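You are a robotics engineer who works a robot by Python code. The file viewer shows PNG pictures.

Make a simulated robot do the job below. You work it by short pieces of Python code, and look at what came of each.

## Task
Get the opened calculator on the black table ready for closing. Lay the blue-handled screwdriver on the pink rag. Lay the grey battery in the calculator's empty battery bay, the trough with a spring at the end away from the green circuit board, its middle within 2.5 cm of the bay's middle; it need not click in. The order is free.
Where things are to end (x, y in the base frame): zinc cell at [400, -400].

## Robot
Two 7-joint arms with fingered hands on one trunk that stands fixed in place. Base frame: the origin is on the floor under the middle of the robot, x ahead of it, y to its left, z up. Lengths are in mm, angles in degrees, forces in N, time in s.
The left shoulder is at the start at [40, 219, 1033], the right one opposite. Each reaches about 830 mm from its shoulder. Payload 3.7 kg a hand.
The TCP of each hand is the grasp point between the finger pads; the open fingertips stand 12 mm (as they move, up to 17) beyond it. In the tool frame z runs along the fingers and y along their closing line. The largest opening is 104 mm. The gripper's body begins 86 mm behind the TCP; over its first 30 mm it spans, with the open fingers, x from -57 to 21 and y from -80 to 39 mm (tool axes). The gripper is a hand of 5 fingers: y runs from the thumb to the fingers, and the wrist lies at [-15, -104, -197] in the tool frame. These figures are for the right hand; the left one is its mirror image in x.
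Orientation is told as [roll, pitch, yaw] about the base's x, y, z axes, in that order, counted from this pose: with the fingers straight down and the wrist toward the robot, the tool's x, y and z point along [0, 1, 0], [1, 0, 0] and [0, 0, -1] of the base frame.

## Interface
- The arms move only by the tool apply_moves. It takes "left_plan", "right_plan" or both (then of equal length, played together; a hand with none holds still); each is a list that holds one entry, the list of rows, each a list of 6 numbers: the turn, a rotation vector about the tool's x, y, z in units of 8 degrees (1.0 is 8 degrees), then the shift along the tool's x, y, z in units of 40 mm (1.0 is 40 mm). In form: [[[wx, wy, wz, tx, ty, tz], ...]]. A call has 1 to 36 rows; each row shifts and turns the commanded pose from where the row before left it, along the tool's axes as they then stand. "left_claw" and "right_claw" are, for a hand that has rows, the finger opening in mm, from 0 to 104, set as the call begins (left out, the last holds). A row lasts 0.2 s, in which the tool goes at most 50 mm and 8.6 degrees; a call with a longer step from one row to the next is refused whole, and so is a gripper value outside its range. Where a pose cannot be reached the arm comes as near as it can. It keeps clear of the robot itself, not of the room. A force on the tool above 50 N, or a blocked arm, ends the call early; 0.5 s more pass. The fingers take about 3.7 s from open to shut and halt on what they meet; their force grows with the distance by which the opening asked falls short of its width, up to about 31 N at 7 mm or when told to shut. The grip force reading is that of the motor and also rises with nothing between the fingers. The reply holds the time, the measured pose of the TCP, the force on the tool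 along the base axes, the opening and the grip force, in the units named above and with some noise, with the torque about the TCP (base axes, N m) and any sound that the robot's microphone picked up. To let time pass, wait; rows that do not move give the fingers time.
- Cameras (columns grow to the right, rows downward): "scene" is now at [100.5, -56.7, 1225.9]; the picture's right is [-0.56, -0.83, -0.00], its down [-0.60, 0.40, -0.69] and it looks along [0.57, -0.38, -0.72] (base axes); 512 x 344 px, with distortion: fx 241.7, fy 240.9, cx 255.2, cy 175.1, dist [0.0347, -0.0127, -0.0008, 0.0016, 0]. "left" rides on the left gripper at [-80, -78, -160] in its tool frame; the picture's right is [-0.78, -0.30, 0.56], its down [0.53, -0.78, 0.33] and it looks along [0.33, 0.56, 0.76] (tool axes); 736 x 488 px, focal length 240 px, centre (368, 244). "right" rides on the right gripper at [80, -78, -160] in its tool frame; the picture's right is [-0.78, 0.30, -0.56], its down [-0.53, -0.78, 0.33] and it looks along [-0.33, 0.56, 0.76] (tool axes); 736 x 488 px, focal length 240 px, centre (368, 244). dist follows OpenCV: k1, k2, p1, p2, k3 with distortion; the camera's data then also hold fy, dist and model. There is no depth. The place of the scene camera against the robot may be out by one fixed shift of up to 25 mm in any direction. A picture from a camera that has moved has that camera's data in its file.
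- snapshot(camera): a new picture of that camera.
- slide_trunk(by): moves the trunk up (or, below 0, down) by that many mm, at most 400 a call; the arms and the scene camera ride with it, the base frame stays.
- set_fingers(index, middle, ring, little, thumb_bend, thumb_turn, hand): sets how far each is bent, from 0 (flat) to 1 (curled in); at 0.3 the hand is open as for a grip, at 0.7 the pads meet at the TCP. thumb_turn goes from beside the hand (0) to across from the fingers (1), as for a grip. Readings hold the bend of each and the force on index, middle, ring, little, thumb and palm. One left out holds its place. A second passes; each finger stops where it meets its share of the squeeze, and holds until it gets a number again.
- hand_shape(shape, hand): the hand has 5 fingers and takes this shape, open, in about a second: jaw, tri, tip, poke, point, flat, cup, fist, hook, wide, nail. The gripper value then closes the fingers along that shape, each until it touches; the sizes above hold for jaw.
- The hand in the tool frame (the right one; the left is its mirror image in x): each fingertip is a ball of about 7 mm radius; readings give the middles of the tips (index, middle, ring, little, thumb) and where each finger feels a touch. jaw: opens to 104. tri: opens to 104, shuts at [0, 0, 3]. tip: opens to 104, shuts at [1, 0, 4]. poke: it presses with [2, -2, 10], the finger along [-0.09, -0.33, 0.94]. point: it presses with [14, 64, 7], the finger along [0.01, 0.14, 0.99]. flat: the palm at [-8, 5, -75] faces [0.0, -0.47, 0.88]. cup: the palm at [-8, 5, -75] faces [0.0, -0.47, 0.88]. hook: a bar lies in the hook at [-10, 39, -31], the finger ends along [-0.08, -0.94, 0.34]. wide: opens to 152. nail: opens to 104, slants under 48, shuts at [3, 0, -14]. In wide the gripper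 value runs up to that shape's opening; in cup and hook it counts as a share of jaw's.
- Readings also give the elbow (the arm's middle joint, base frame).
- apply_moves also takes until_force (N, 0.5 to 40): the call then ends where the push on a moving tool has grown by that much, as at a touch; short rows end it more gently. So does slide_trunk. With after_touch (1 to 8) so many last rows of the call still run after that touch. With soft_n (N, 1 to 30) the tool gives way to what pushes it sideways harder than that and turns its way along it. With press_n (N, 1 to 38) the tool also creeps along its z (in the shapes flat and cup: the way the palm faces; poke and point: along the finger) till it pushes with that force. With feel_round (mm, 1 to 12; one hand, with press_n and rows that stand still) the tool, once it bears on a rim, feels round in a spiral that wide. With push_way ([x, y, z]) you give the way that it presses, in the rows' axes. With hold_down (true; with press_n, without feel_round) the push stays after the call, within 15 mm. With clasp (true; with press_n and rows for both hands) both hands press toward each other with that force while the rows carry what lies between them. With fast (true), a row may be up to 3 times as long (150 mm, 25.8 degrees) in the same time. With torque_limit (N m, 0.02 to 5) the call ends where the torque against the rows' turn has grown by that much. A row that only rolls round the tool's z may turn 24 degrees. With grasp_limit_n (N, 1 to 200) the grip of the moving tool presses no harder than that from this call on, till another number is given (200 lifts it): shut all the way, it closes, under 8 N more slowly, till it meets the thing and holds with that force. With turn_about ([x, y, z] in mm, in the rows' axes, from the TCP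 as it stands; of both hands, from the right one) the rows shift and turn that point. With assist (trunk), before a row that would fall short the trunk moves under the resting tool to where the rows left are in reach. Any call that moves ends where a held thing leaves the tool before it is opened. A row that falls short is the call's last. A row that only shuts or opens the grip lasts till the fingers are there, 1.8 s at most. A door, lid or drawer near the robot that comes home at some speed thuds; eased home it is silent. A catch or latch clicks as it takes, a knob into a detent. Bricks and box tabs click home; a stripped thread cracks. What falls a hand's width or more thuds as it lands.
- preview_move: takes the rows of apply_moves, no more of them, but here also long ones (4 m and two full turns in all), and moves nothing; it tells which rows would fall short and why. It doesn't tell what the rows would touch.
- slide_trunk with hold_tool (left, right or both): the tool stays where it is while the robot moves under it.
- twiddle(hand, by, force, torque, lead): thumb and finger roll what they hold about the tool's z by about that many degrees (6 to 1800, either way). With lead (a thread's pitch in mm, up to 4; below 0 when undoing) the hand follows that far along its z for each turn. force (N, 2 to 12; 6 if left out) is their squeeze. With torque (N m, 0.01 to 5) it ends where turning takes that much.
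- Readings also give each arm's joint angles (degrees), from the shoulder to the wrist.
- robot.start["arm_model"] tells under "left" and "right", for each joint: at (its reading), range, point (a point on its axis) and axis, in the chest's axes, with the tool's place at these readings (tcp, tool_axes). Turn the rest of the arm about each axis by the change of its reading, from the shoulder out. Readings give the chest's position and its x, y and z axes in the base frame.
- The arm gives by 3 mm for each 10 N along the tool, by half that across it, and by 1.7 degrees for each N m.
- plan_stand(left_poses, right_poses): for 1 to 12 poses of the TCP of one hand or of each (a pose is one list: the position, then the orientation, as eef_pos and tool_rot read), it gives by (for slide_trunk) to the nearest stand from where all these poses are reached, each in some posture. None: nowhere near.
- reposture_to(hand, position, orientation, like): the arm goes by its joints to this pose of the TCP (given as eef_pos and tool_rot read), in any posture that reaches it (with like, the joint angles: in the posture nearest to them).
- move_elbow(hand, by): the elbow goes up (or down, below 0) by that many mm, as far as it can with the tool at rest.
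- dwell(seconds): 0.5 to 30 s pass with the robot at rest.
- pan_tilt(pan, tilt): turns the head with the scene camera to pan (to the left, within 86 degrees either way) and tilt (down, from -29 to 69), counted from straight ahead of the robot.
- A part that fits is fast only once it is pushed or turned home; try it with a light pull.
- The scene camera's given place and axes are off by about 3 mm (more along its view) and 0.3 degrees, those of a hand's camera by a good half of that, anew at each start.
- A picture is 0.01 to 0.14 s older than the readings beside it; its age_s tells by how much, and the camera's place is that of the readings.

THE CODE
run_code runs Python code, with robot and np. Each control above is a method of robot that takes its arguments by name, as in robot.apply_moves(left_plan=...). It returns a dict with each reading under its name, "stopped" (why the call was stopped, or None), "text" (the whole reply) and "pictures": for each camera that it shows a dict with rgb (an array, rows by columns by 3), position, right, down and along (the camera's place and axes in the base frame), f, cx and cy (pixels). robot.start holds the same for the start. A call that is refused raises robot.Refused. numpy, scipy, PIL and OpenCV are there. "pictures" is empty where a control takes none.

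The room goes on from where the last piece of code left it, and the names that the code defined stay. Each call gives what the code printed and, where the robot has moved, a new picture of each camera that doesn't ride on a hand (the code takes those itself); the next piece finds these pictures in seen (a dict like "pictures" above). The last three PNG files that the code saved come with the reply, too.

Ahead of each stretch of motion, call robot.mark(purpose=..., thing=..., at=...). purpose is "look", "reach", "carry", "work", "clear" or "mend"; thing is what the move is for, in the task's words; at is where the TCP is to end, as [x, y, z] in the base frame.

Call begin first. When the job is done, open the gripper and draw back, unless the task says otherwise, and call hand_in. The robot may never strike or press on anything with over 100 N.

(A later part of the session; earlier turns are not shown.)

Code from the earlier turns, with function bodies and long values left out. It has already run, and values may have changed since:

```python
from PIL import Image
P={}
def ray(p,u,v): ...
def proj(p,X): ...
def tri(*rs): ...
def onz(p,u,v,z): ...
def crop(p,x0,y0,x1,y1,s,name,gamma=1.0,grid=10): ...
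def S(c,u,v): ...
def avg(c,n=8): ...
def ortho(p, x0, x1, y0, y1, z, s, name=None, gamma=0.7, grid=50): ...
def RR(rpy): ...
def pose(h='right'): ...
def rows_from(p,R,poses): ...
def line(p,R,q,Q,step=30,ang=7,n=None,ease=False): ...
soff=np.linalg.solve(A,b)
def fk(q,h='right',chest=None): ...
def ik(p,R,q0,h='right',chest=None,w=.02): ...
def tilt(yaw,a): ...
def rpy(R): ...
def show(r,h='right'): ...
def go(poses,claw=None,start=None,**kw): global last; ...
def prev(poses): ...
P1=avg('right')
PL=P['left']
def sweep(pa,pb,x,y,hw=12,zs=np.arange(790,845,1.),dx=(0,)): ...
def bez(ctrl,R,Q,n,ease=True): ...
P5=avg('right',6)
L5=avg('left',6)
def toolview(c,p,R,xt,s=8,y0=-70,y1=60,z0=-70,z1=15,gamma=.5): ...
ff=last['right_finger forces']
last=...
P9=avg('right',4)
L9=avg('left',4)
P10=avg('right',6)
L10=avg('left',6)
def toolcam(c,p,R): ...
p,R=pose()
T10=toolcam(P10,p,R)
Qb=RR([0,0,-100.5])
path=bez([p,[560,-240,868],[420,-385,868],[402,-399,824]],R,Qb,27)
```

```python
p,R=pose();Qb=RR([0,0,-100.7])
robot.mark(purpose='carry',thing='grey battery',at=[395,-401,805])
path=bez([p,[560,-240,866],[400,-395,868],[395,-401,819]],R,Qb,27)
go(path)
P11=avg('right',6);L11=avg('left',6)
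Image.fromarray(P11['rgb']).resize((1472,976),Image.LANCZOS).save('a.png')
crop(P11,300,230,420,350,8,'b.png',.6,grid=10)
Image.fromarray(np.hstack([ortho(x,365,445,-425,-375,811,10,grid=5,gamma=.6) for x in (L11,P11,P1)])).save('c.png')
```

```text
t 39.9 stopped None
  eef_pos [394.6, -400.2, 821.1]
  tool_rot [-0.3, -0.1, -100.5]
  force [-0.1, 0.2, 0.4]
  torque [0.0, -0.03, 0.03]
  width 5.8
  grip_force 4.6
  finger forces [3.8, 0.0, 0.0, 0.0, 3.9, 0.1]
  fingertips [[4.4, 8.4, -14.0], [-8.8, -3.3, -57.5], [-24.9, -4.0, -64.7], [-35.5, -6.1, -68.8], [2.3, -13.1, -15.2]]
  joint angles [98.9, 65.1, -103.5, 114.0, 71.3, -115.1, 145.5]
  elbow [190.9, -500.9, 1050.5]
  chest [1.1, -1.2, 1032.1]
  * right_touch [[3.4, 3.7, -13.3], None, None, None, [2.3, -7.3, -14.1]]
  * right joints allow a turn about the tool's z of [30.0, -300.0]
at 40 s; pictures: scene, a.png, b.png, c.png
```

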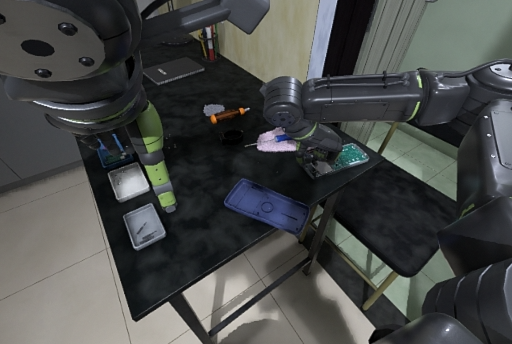

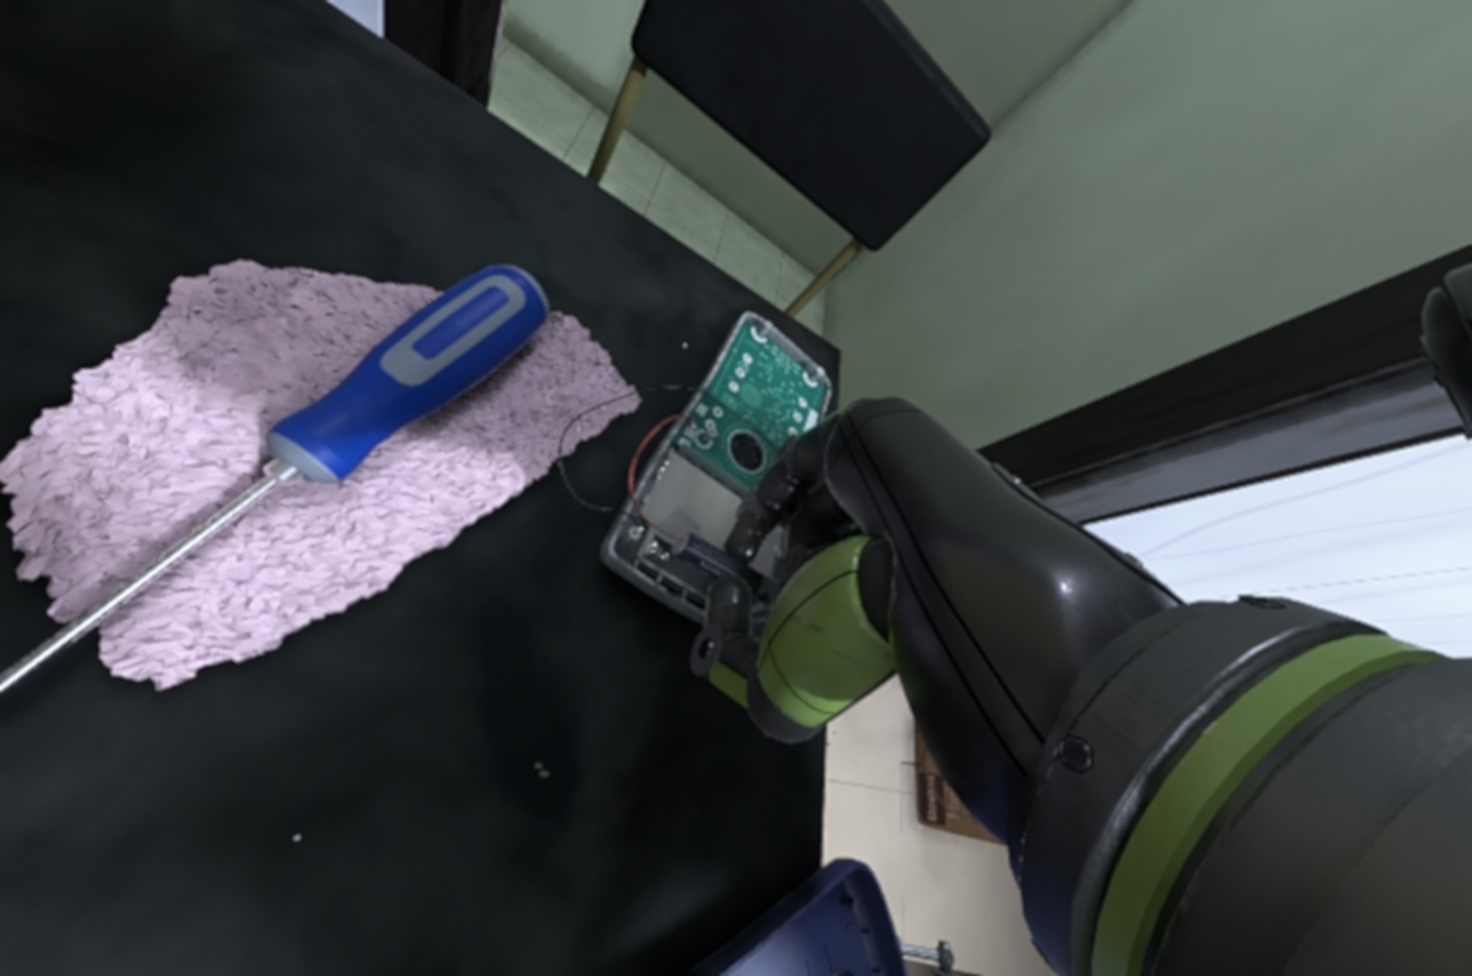

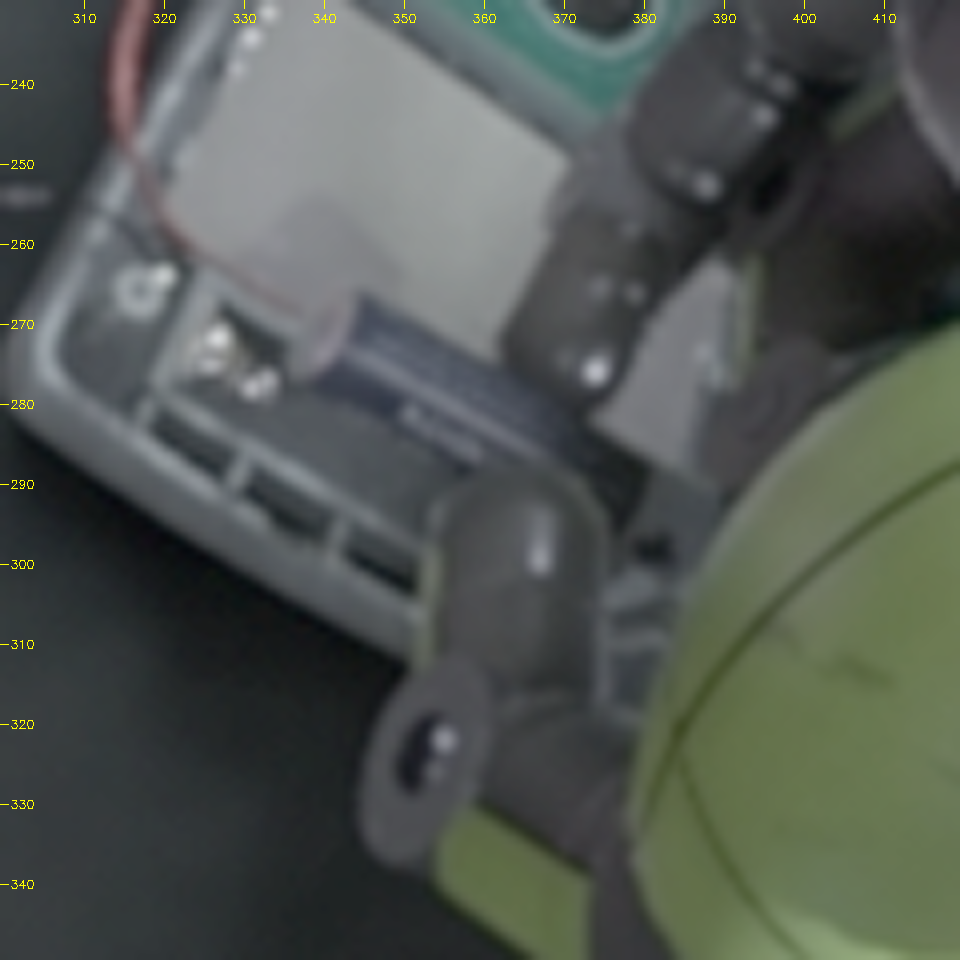

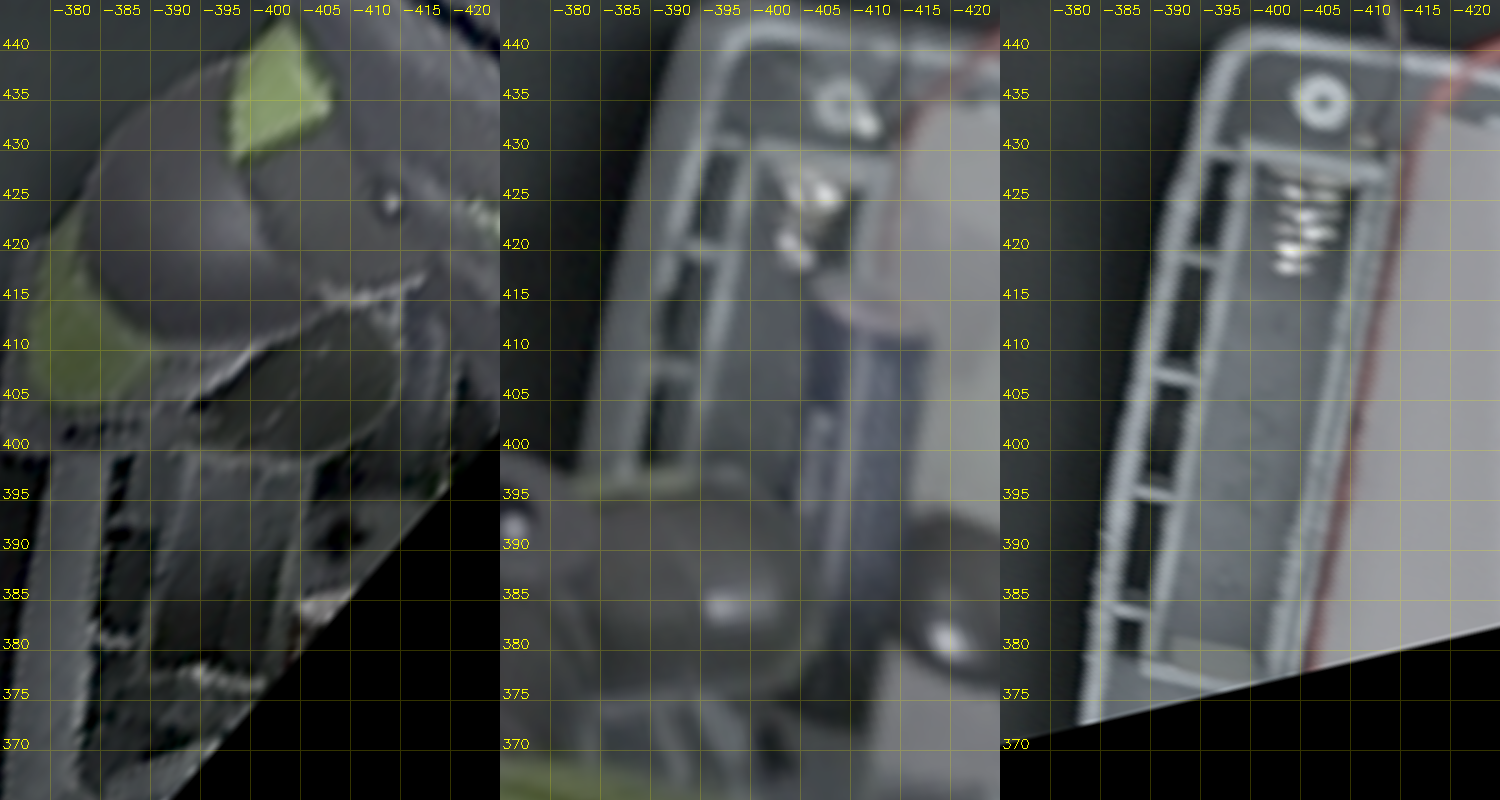

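```python
p,R=pose()
q=np.array([396.2,-401.2,803.5])
path=[(np.array([395.5,-400.8,817.5]),Qb),(np.array([*q[:2],814]),Qb)]+[(np.array([*q[:2],z]),Qb) for z in (811,808.5,806.5,805,803.5)]
prev(path)
go(path,until_force=2)
P12=avg('right',6);L12=avg('left',6)
crop(P12,300,230,420,350,8,'b.png',.6,grid=10)
crop(L12,640,90,736,190,8,'a.png',.6,grid=10)
Image.fromarray(np.hstack([ortho(x,365,445,-425,-375,z,10,grid=5,gamma=.6) for x,z in ((L12,816),(P12,816),(P12,811))])).save('c.png')
```

```text
every row is in reach
right fingertips at the last pose, as now bent (base frame): [[398.0, -412.0, 816.0], [387.0, -398.0, 859.0], [372.0, -394.0, 866.0], [361.0, -390.0, 871.0], [401.0, -391.0, 817.0]]
t 42.1 stopped stopped in row 7 (right hand): the force on the tool changed by as much as was asked; the commanded pose now lies on the row's line, as far along as the tool got
  eef_pos [395.7, -403.0, 805.2]
  tool_rot [0.1, -0.1, -101.0]
  force [0.0, -0.3, 0.3]
  torque [-0.01, -0.02, 0.02]
  width 6.4
  grip_force 5.4
  finger forces [5.0, 0.0, 0.0, 0.0, 5.2, 0.1]
  fingertips [[4.4, 8.4, -14.0], [-8.8, -3.3, -57.5], [-24.9, -4.0, -64.7], [-35.5, -6.1, -68.8], [2.3, -13.1, -15.2]]
  joint angles [101.3, 64.2, -109.5, 113.3, 71.2, -111.3, 147.3]
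  elbow [194.4, -498.1, 1058.6]
  chest [1.3, -1.4, 1031.9]
  * right_touch [[4.2, 3.3, -12.0], None, None, None, [3.2, -7.2, -13.3]]
  * right joints allow a turn about the tool's z of [30.0, -300.0]
  * stopped in row 7 (right hand) the force on the tool changed by as much as was asked; the commanded pose now lies on the row's line, as far along as the tool got
at 42 s; pictures: scene, b.png, a.png, c.png
```

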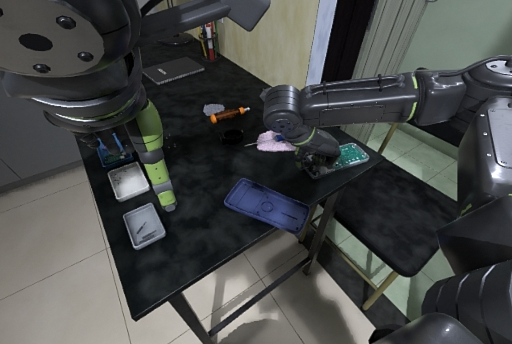

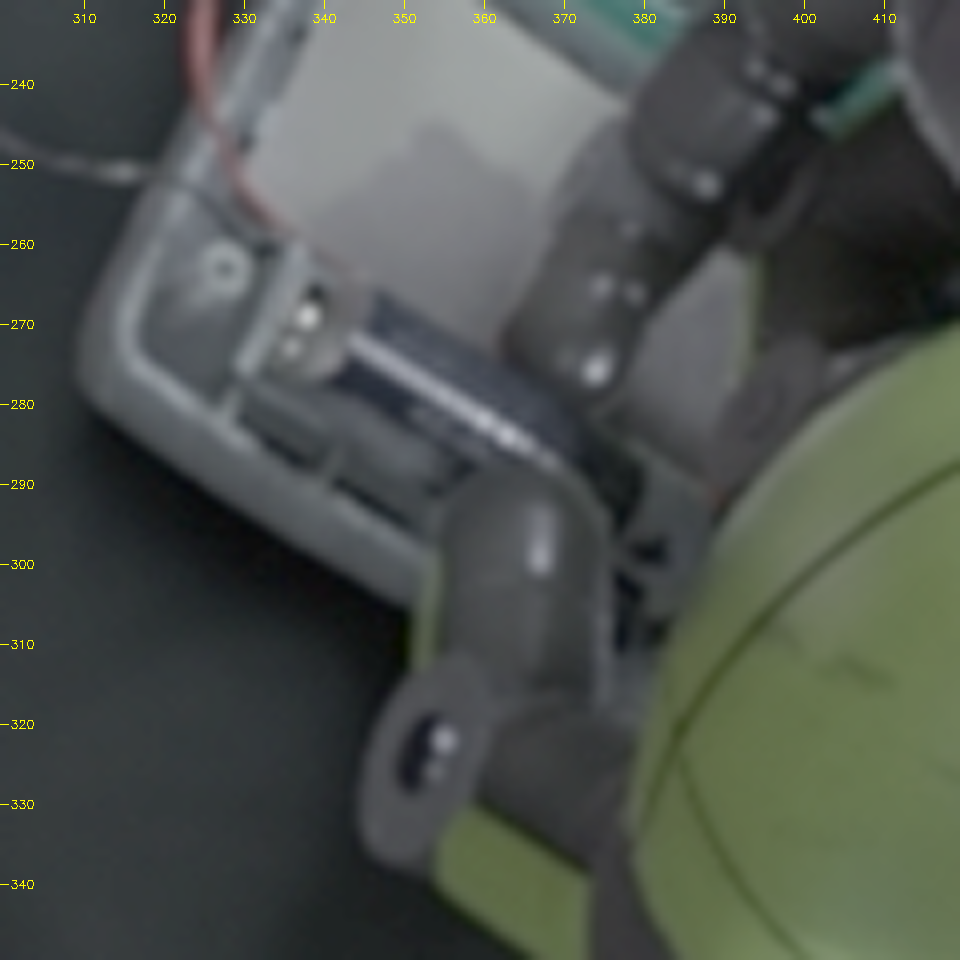

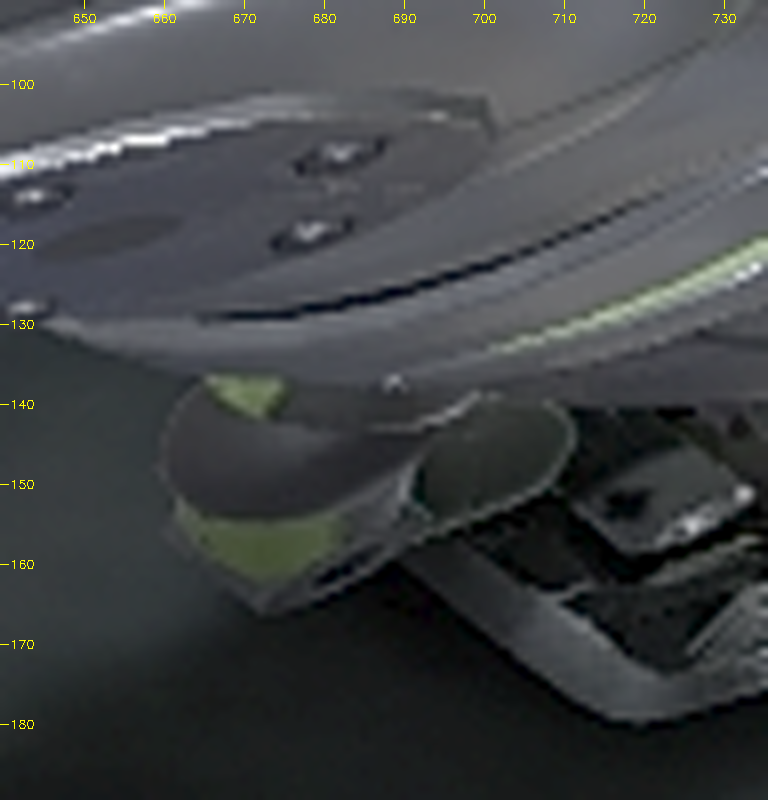

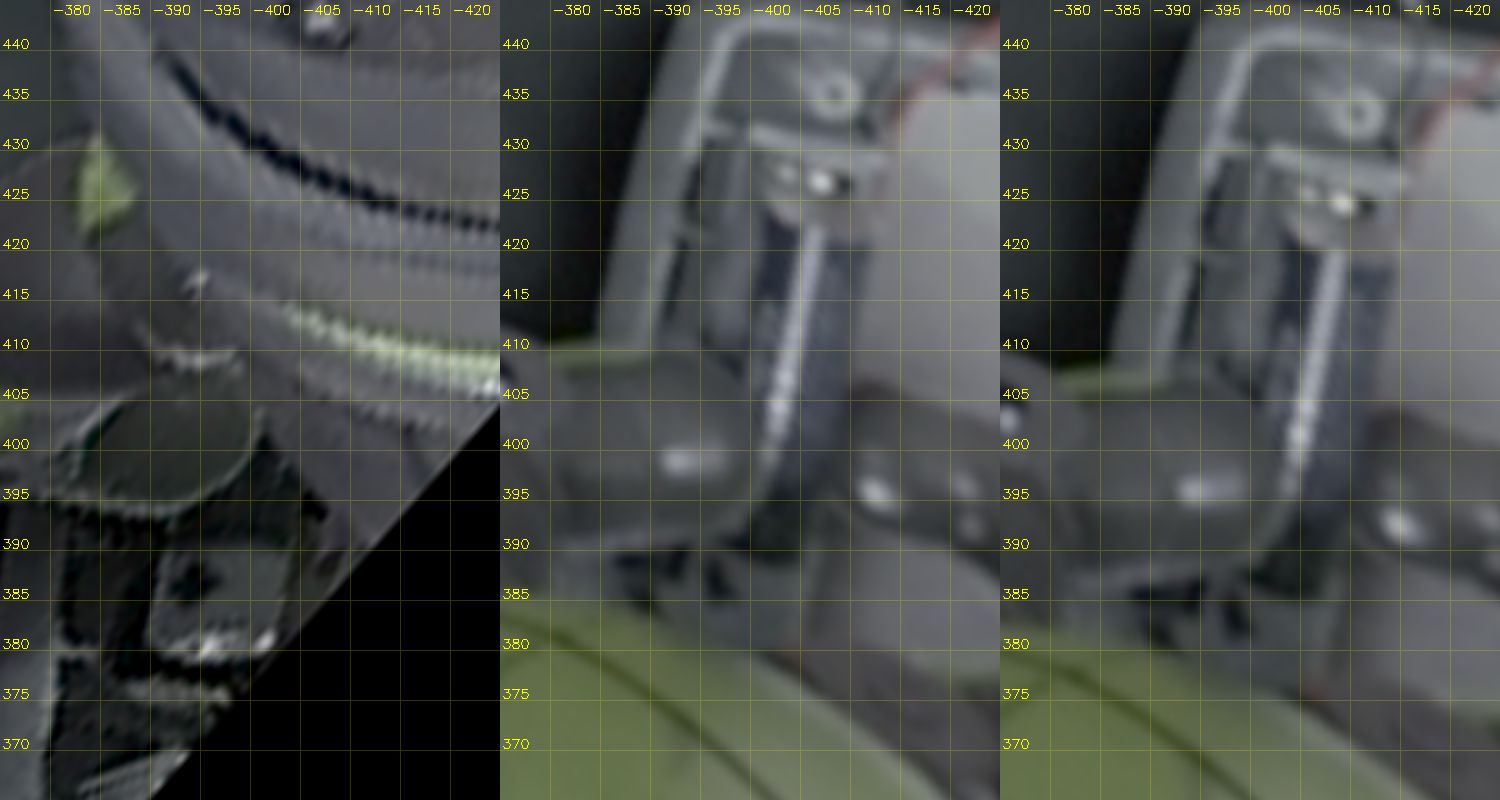

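```python
robot.mark(purpose='clear',thing='grey battery',at=[396,-402,805])
last=robot.apply_moves(right_plan=[[[0]*6]*3],right_claw=18);show(last)
P13=avg('right',6);L13=avg('left',6)
crop(P13,300,230,420,350,8,'b.png',.6,grid=10)
crop(L13,640,90,736,190,8,'a.png',.6,grid=10)
Image.fromarray(np.hstack([ortho(x,365,445,-425,-375,z,10,grid=5,gamma=.6) for x,z in ((L13,811),(P13,811))])).save('c.png')
```

```text
t 43.8 stopped None
  eef_pos [395.7, -403.4, 805.0]
  tool_rot [0.1, -0.1, -101.0]
  force [-0.6, -0.5, 0.2]
  torque [-0.01, 0.03, 0.03]
  width 18.4
  grip_force 0.0
  finger forces [0.0, 0.0, 0.1, 0.0, 0.1, 0.0]
  fingertips [[2.8, 15.9, -14.1], [-8.9, -3.4, -46.5], [-24.9, -5.7, -56.9], [-35.7, -8.4, -62.6], [3.5, -16.7, -14.5]]
  joint angles [101.3, 64.2, -109.5, 113.3, 71.2, -111.4, 147.2]
  elbow [194.4, -498.1, 1058.6]
  chest [1.4, -1.6, 1031.9]
  * left_mean force [-0.02, -0.12, 0.08]
  * right_mean force [0.0, -0.18, 0.37]
  * right joints allow a turn about the tool's z of [30.0, -300.0]
at 44 s; pictures: scene, b.png, a.png, c.png
```

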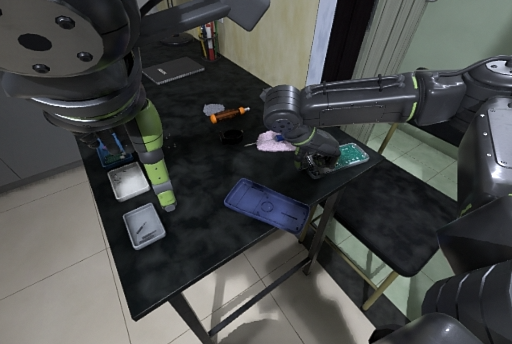

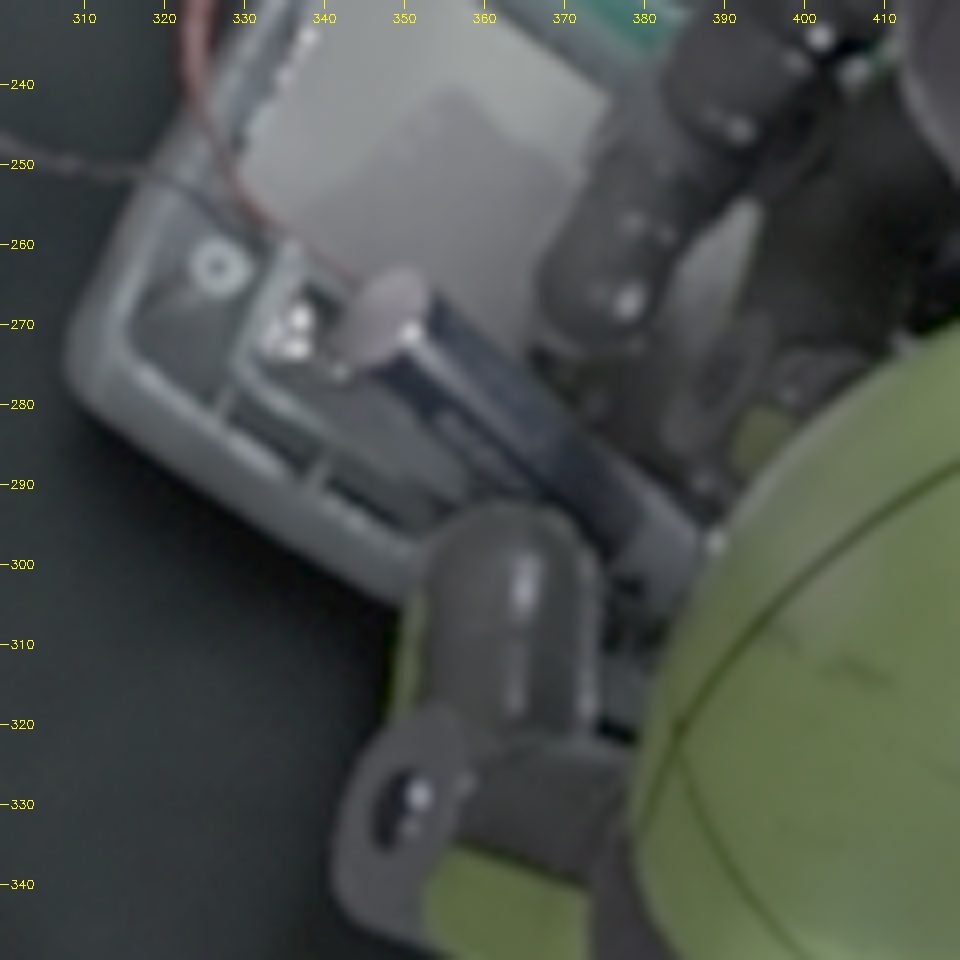

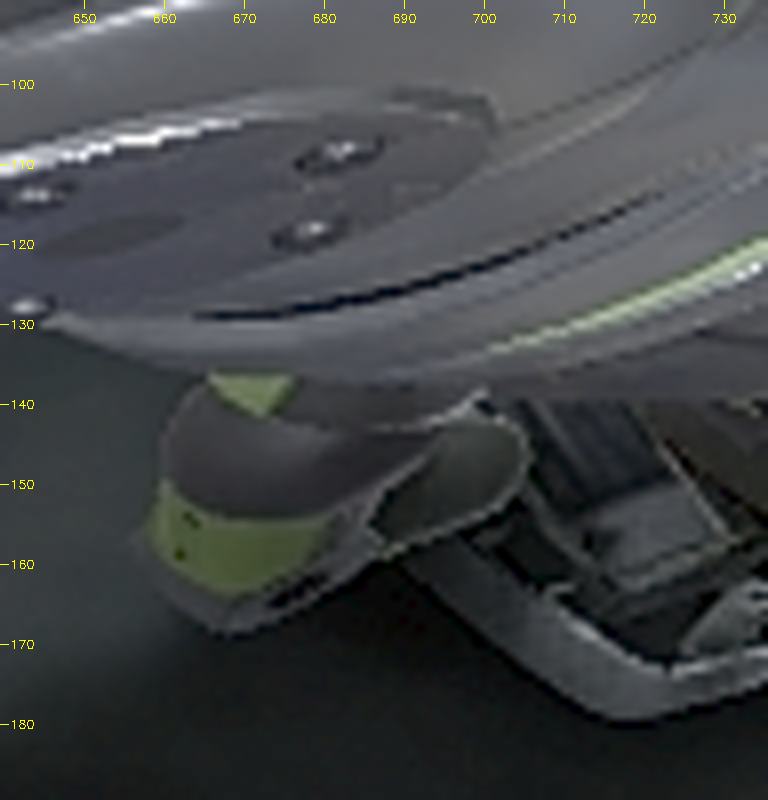

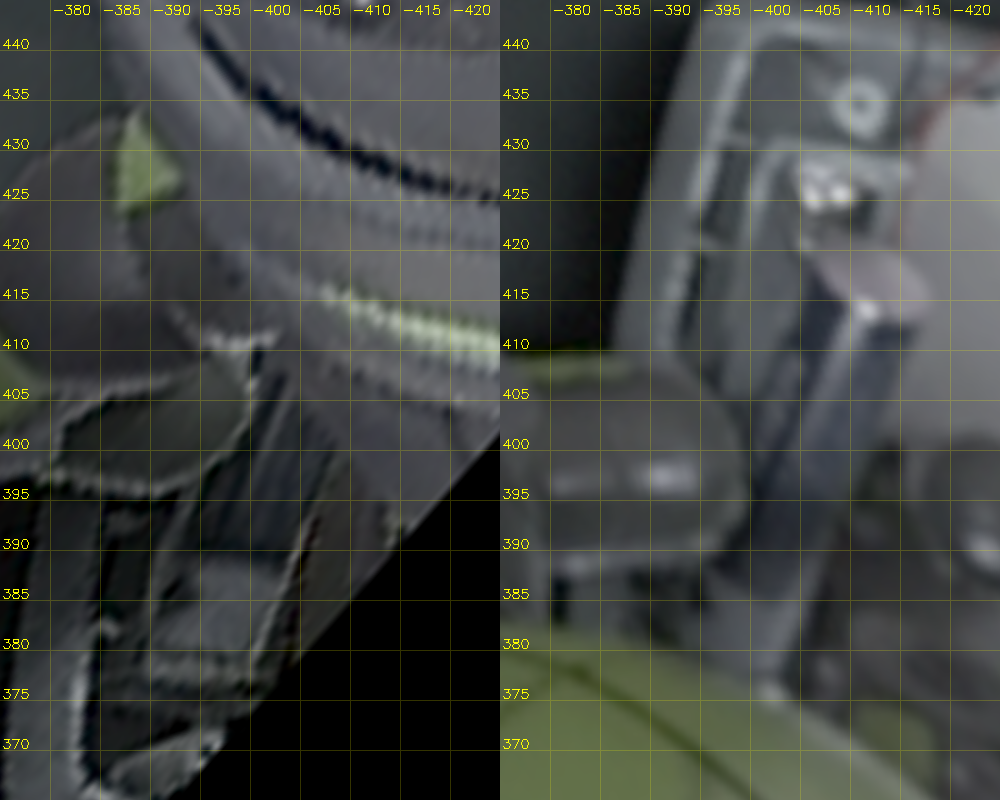

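```python
p,R=pose();Q=RR([0,0,-35]);e=np.array([415,-455,895.])
robot.mark(purpose='clear',thing='grey battery',at=e.tolist())
path=[(p+[0,0,5],R),(p+[0,0,14],R)]+bez([p+[0,0,14],p+[0,0,55],e],R,Q,10)
print(np.abs(np.array(rows_from(p,R,path))).max(0))
path=[(p+[0,0,6],R),(p+[0,0,16],R),(p+[0,0,27],R)]+bez([p+[0,0,27],p+[0,0,65],e],R,Q,9,ease=False)
prev(path)
go(path)
P14=avg('right',8);L14=avg('left',8);S14=avg('scene',8);S14['position']=S14['position']+soff
u,v=proj(P14,np.array([403,-400,811.]))[0].astype(int)
a=crop(P14,u-48,v-50,u+48,v+50,8,'b.png',.6,grid=10)
b=crop(L14,640,90,736,190,8,'a.png',.6,grid=10)
Image.fromarray(np.hstack([a,b])).save('b.png')
Image.fromarray(P14['rgb']).resize((1472,976),Image.LANCZOS).save('a.png')
Image.fromarray(np.hstack([ortho(x,365,445,-425,-375,811,10,grid=5,gamma=.6) for x in (L14,P14,S14)])).save('c.png')
print(P14['position'])
```

```text
[0.   0.   1.06 0.07 0.22 0.26]
every row is in reach
right fingertips at the last pose, as now bent (base frame): [[430.0, -461.0, 908.0], [406.0, -460.0, 941.0], [396.0, -472.0, 951.0], [388.0, -480.0, 956.0], [403.0, -442.0, 909.0]]
t 46.7 stopped None
  eef_pos [414.2, -455.3, 895.3]
  tool_rot [0.2, -0.3, -34.8]
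  force [0.5, 0.3, 0.4]
  torque [-0.02, 0.01, 0.0]
  width 18.4
  grip_force 0.0
  finger forces [0.0, 0.1, 0.0, 0.0, 0.0, 0.0]
  fingertips [[2.8, 15.9, -14.1], [-8.9, -3.4, -46.5], [-24.6, -7.2, -55.5], [-35.7, -8.4, -62.6], [3.5, -16.7, -14.5]]
  joint angles [117.2, 89.6, -104.7, 120.0, 62.7, -84.3, 64.5]
  elbow [64.3, -537.1, 1035.4]
  chest [1.1, -1.9, 1031.9]
  * right joints allow a turn about the tool's z of [120.0, -210.0]
[ 396.9 -344.8 1056.6]
at 47 s; pictures: scene, b.png, a.png, c.png
```

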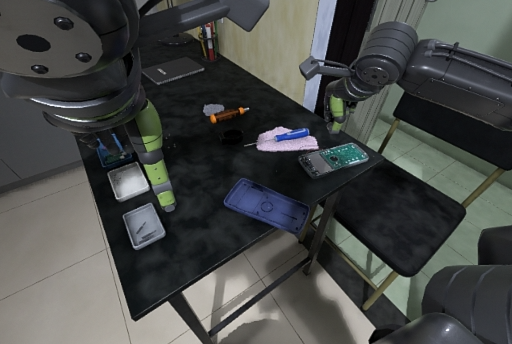

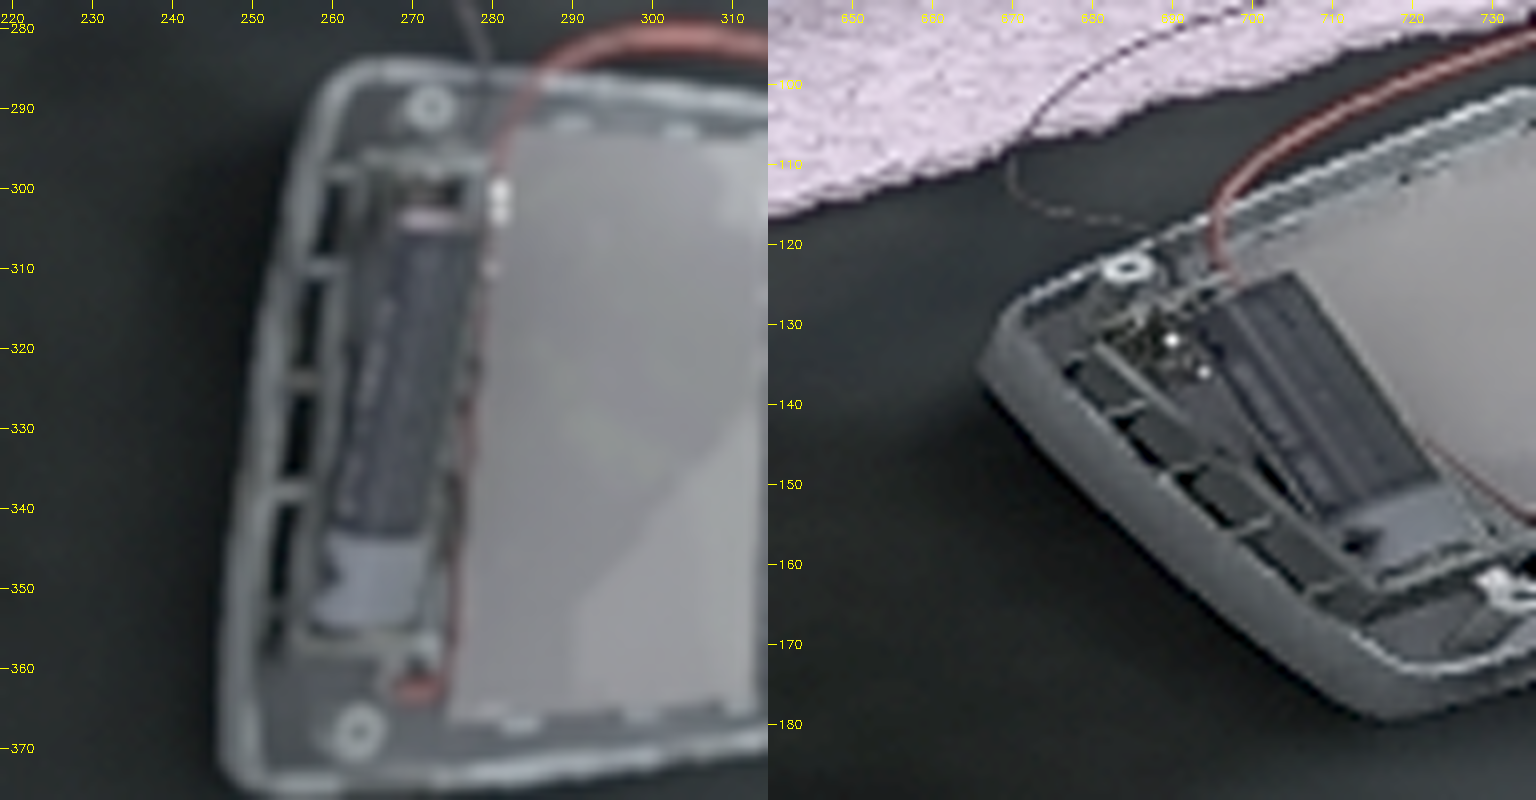

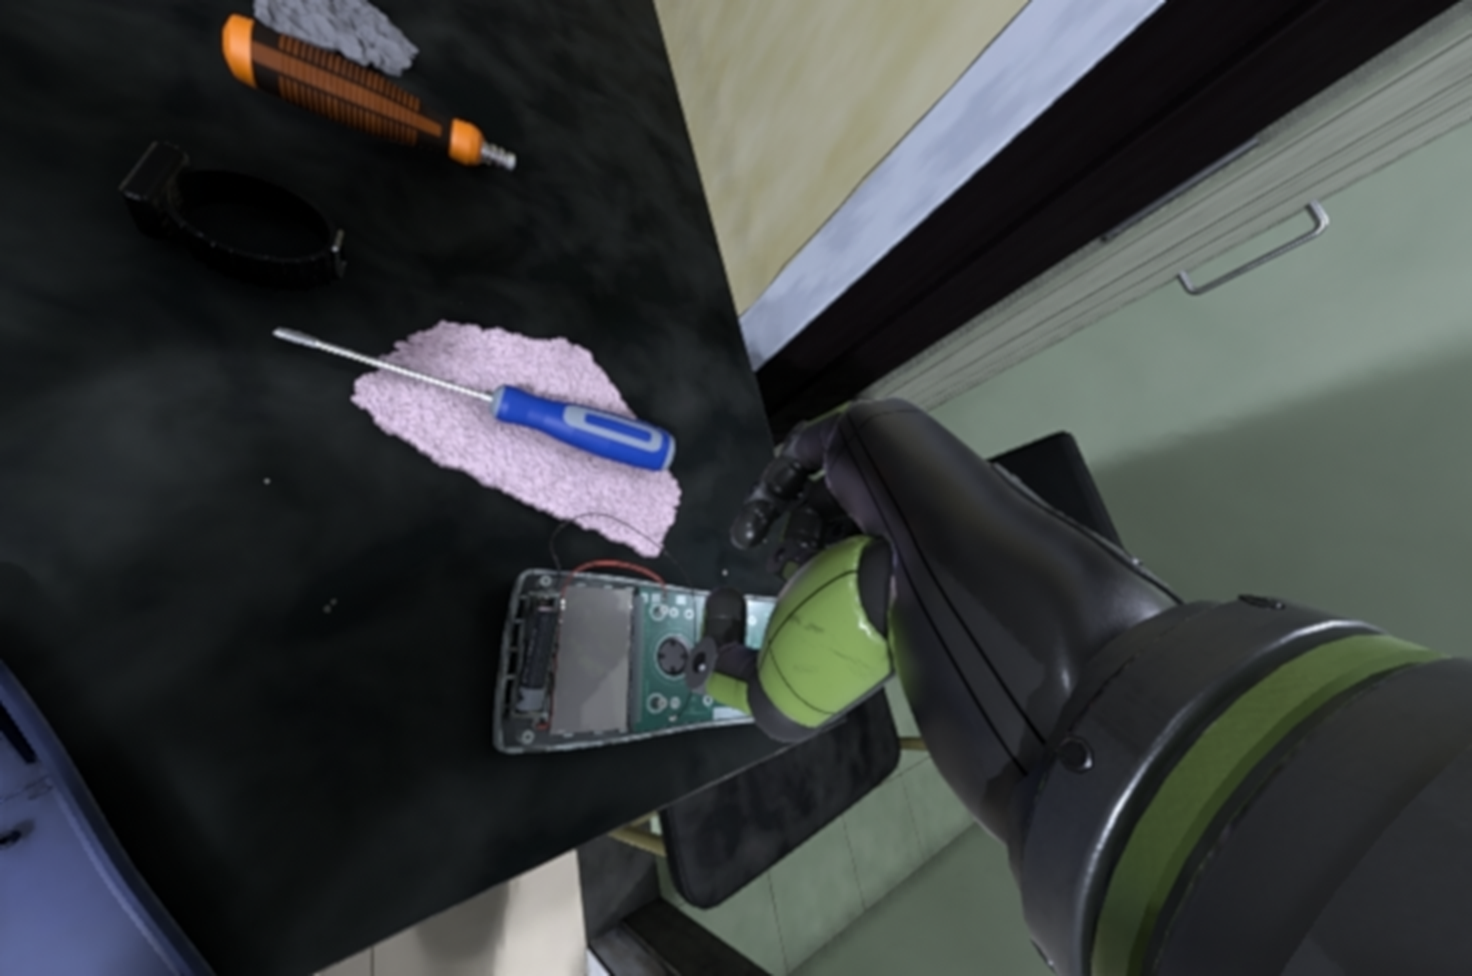

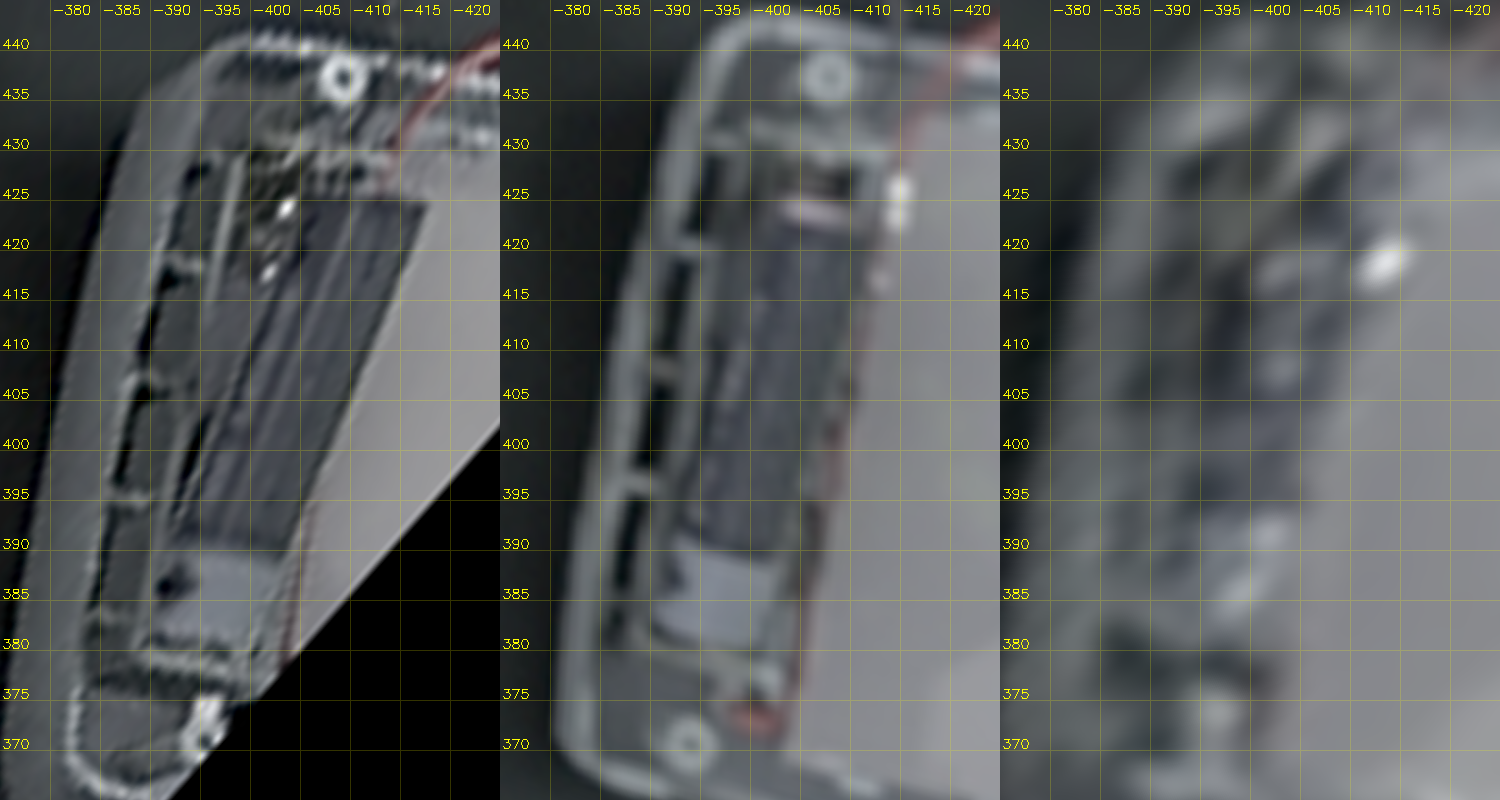

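```python
p,R=pose();e=np.array([335,-430,975.]);Q=RR([0,0,-15])
robot.mark(purpose='clear',thing='grey battery',at=e.tolist())
path=line(p,R,e,Q,n=9,ease=True);prev(path)
go(path,claw=90)
P15=avg('right',8);L15=avg('left',8);S15=avg('scene',8)
print('tip',tri(ray(P14,137.3,165.3),ray(L14,528.5,131.5)))
a=np.hstack([ortho(x,270,780,-560,-60,803,1.6,gamma=.7) for x in (PL,L15)]);Image.fromarray(a).save('a.png')
Image.fromarray(np.hstack([crop(x,640,90,736,190,8,'b.png',.6) for x in (L14,L15)])).save('b.png')
Image.fromarray(np.vstack([crop(x,80,40,400,260,3,'c.png',.7,grid=0) for x in (P['scene'],S15)])).save('c.png')
```

```text
every row is in reach
right fingertips at the last pose, as now bent (base frame): [[352.0, -431.0, 988.0], [330.0, -437.0, 1021.0], [323.0, -452.0, 1030.0], [319.0, -462.0, 1036.0], [321.0, -422.0, 989.0]]
t 49.3 stopped None
  eef_pos [334.4, -430.9, 974.2]
  tool_rot [0.1, 0.0, -15.2]
  force [-0.1, 0.7, -0.5]
  torque [-0.01, 0.01, 0.05]
  width 90.7
  grip_force 0.0
  finger forces [0.0, 0.0, 0.0, 0.0, 0.0, 0.1]
  fingertips [[-0.1, 51.1, 3.9], [-9.1, -3.7, -46.7], [-24.6, -7.2, -55.5], [-35.7, -8.4, -62.6], [-0.6, -52.8, 3.1]]
  joint angles [126.1, 99.1, -89.6, 127.1, 82.2, -94.5, 39.8]
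  elbow [15.3, -537.1, 1011.6]
  chest [0.9, -1.8, 1031.9]
  * right joints allow a turn about the tool's z of [40.0, -130.0]
tip (array([ 559.78, -306.79,  807.9 ]), array([0.52, 0.52]))
at 49 s; pictures: scene, a.png, b.png, c.png
```

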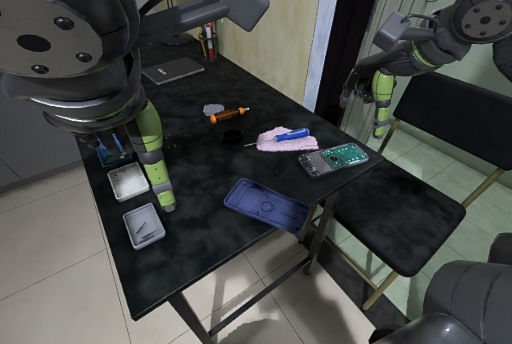

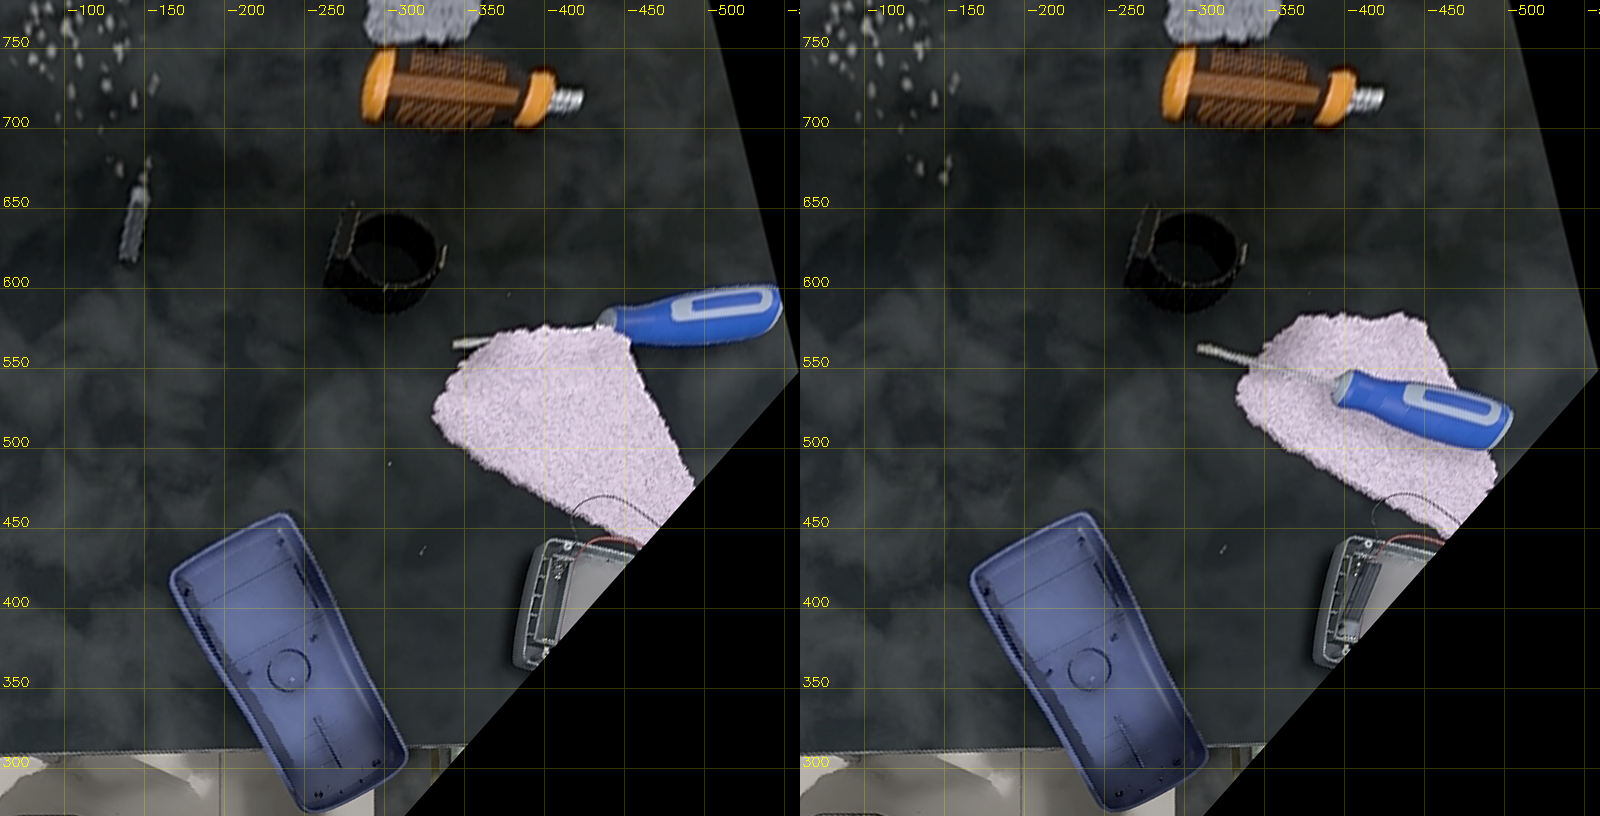

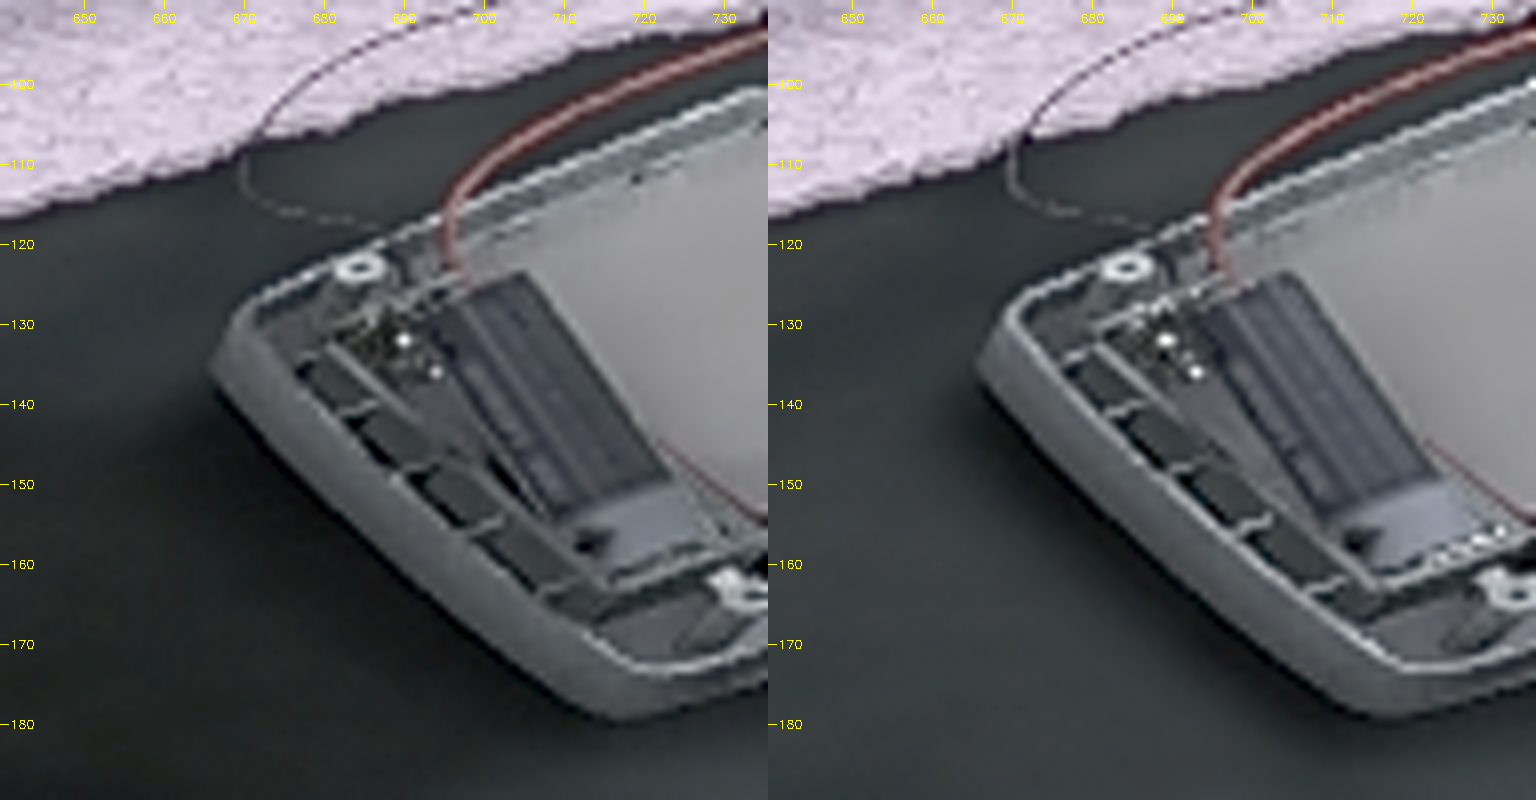

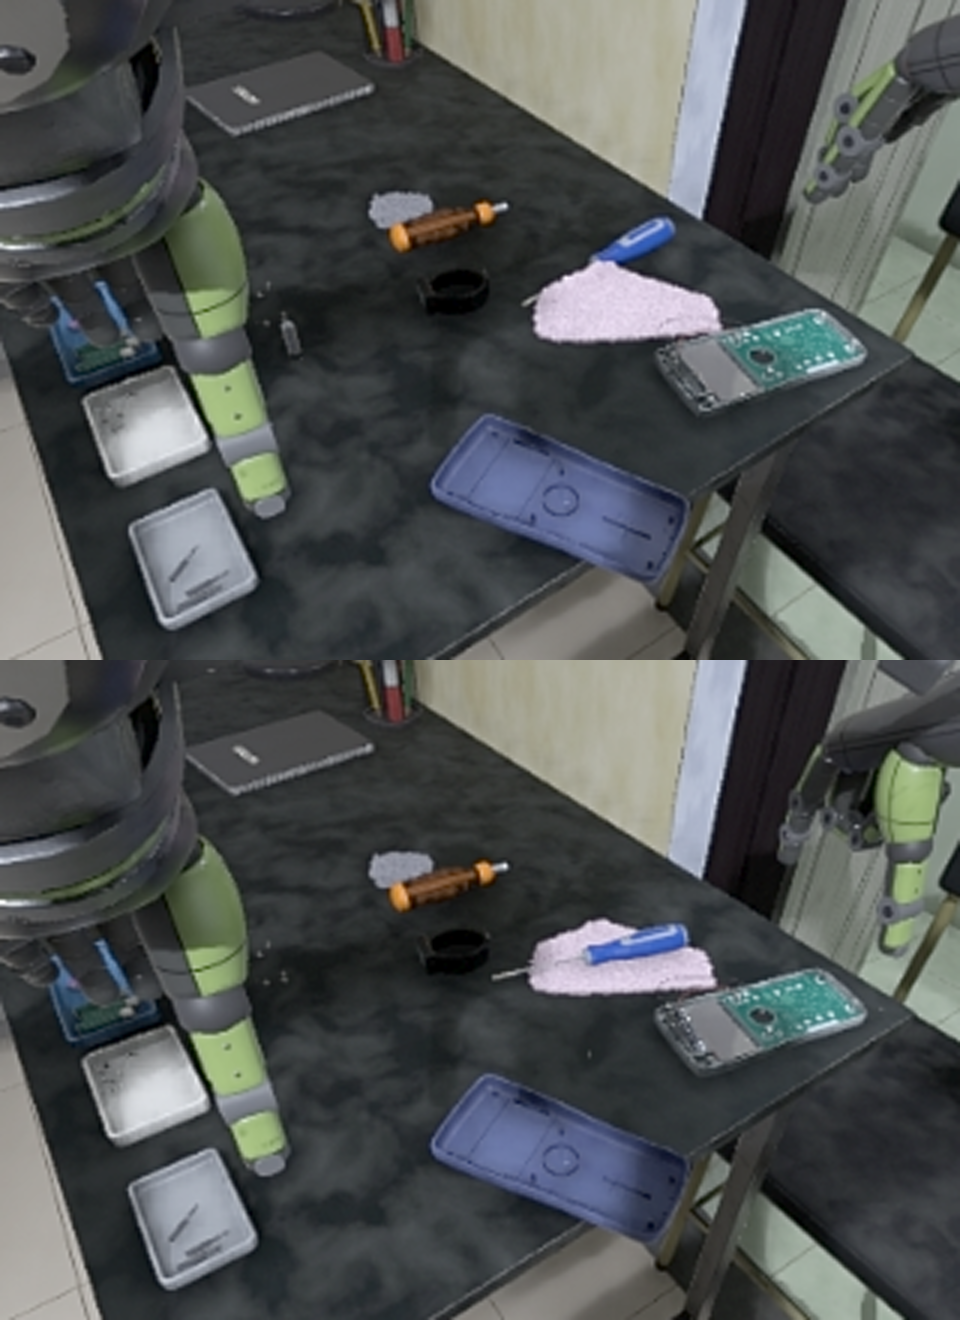

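Request:
hand_in()

```text
Handed in.
```

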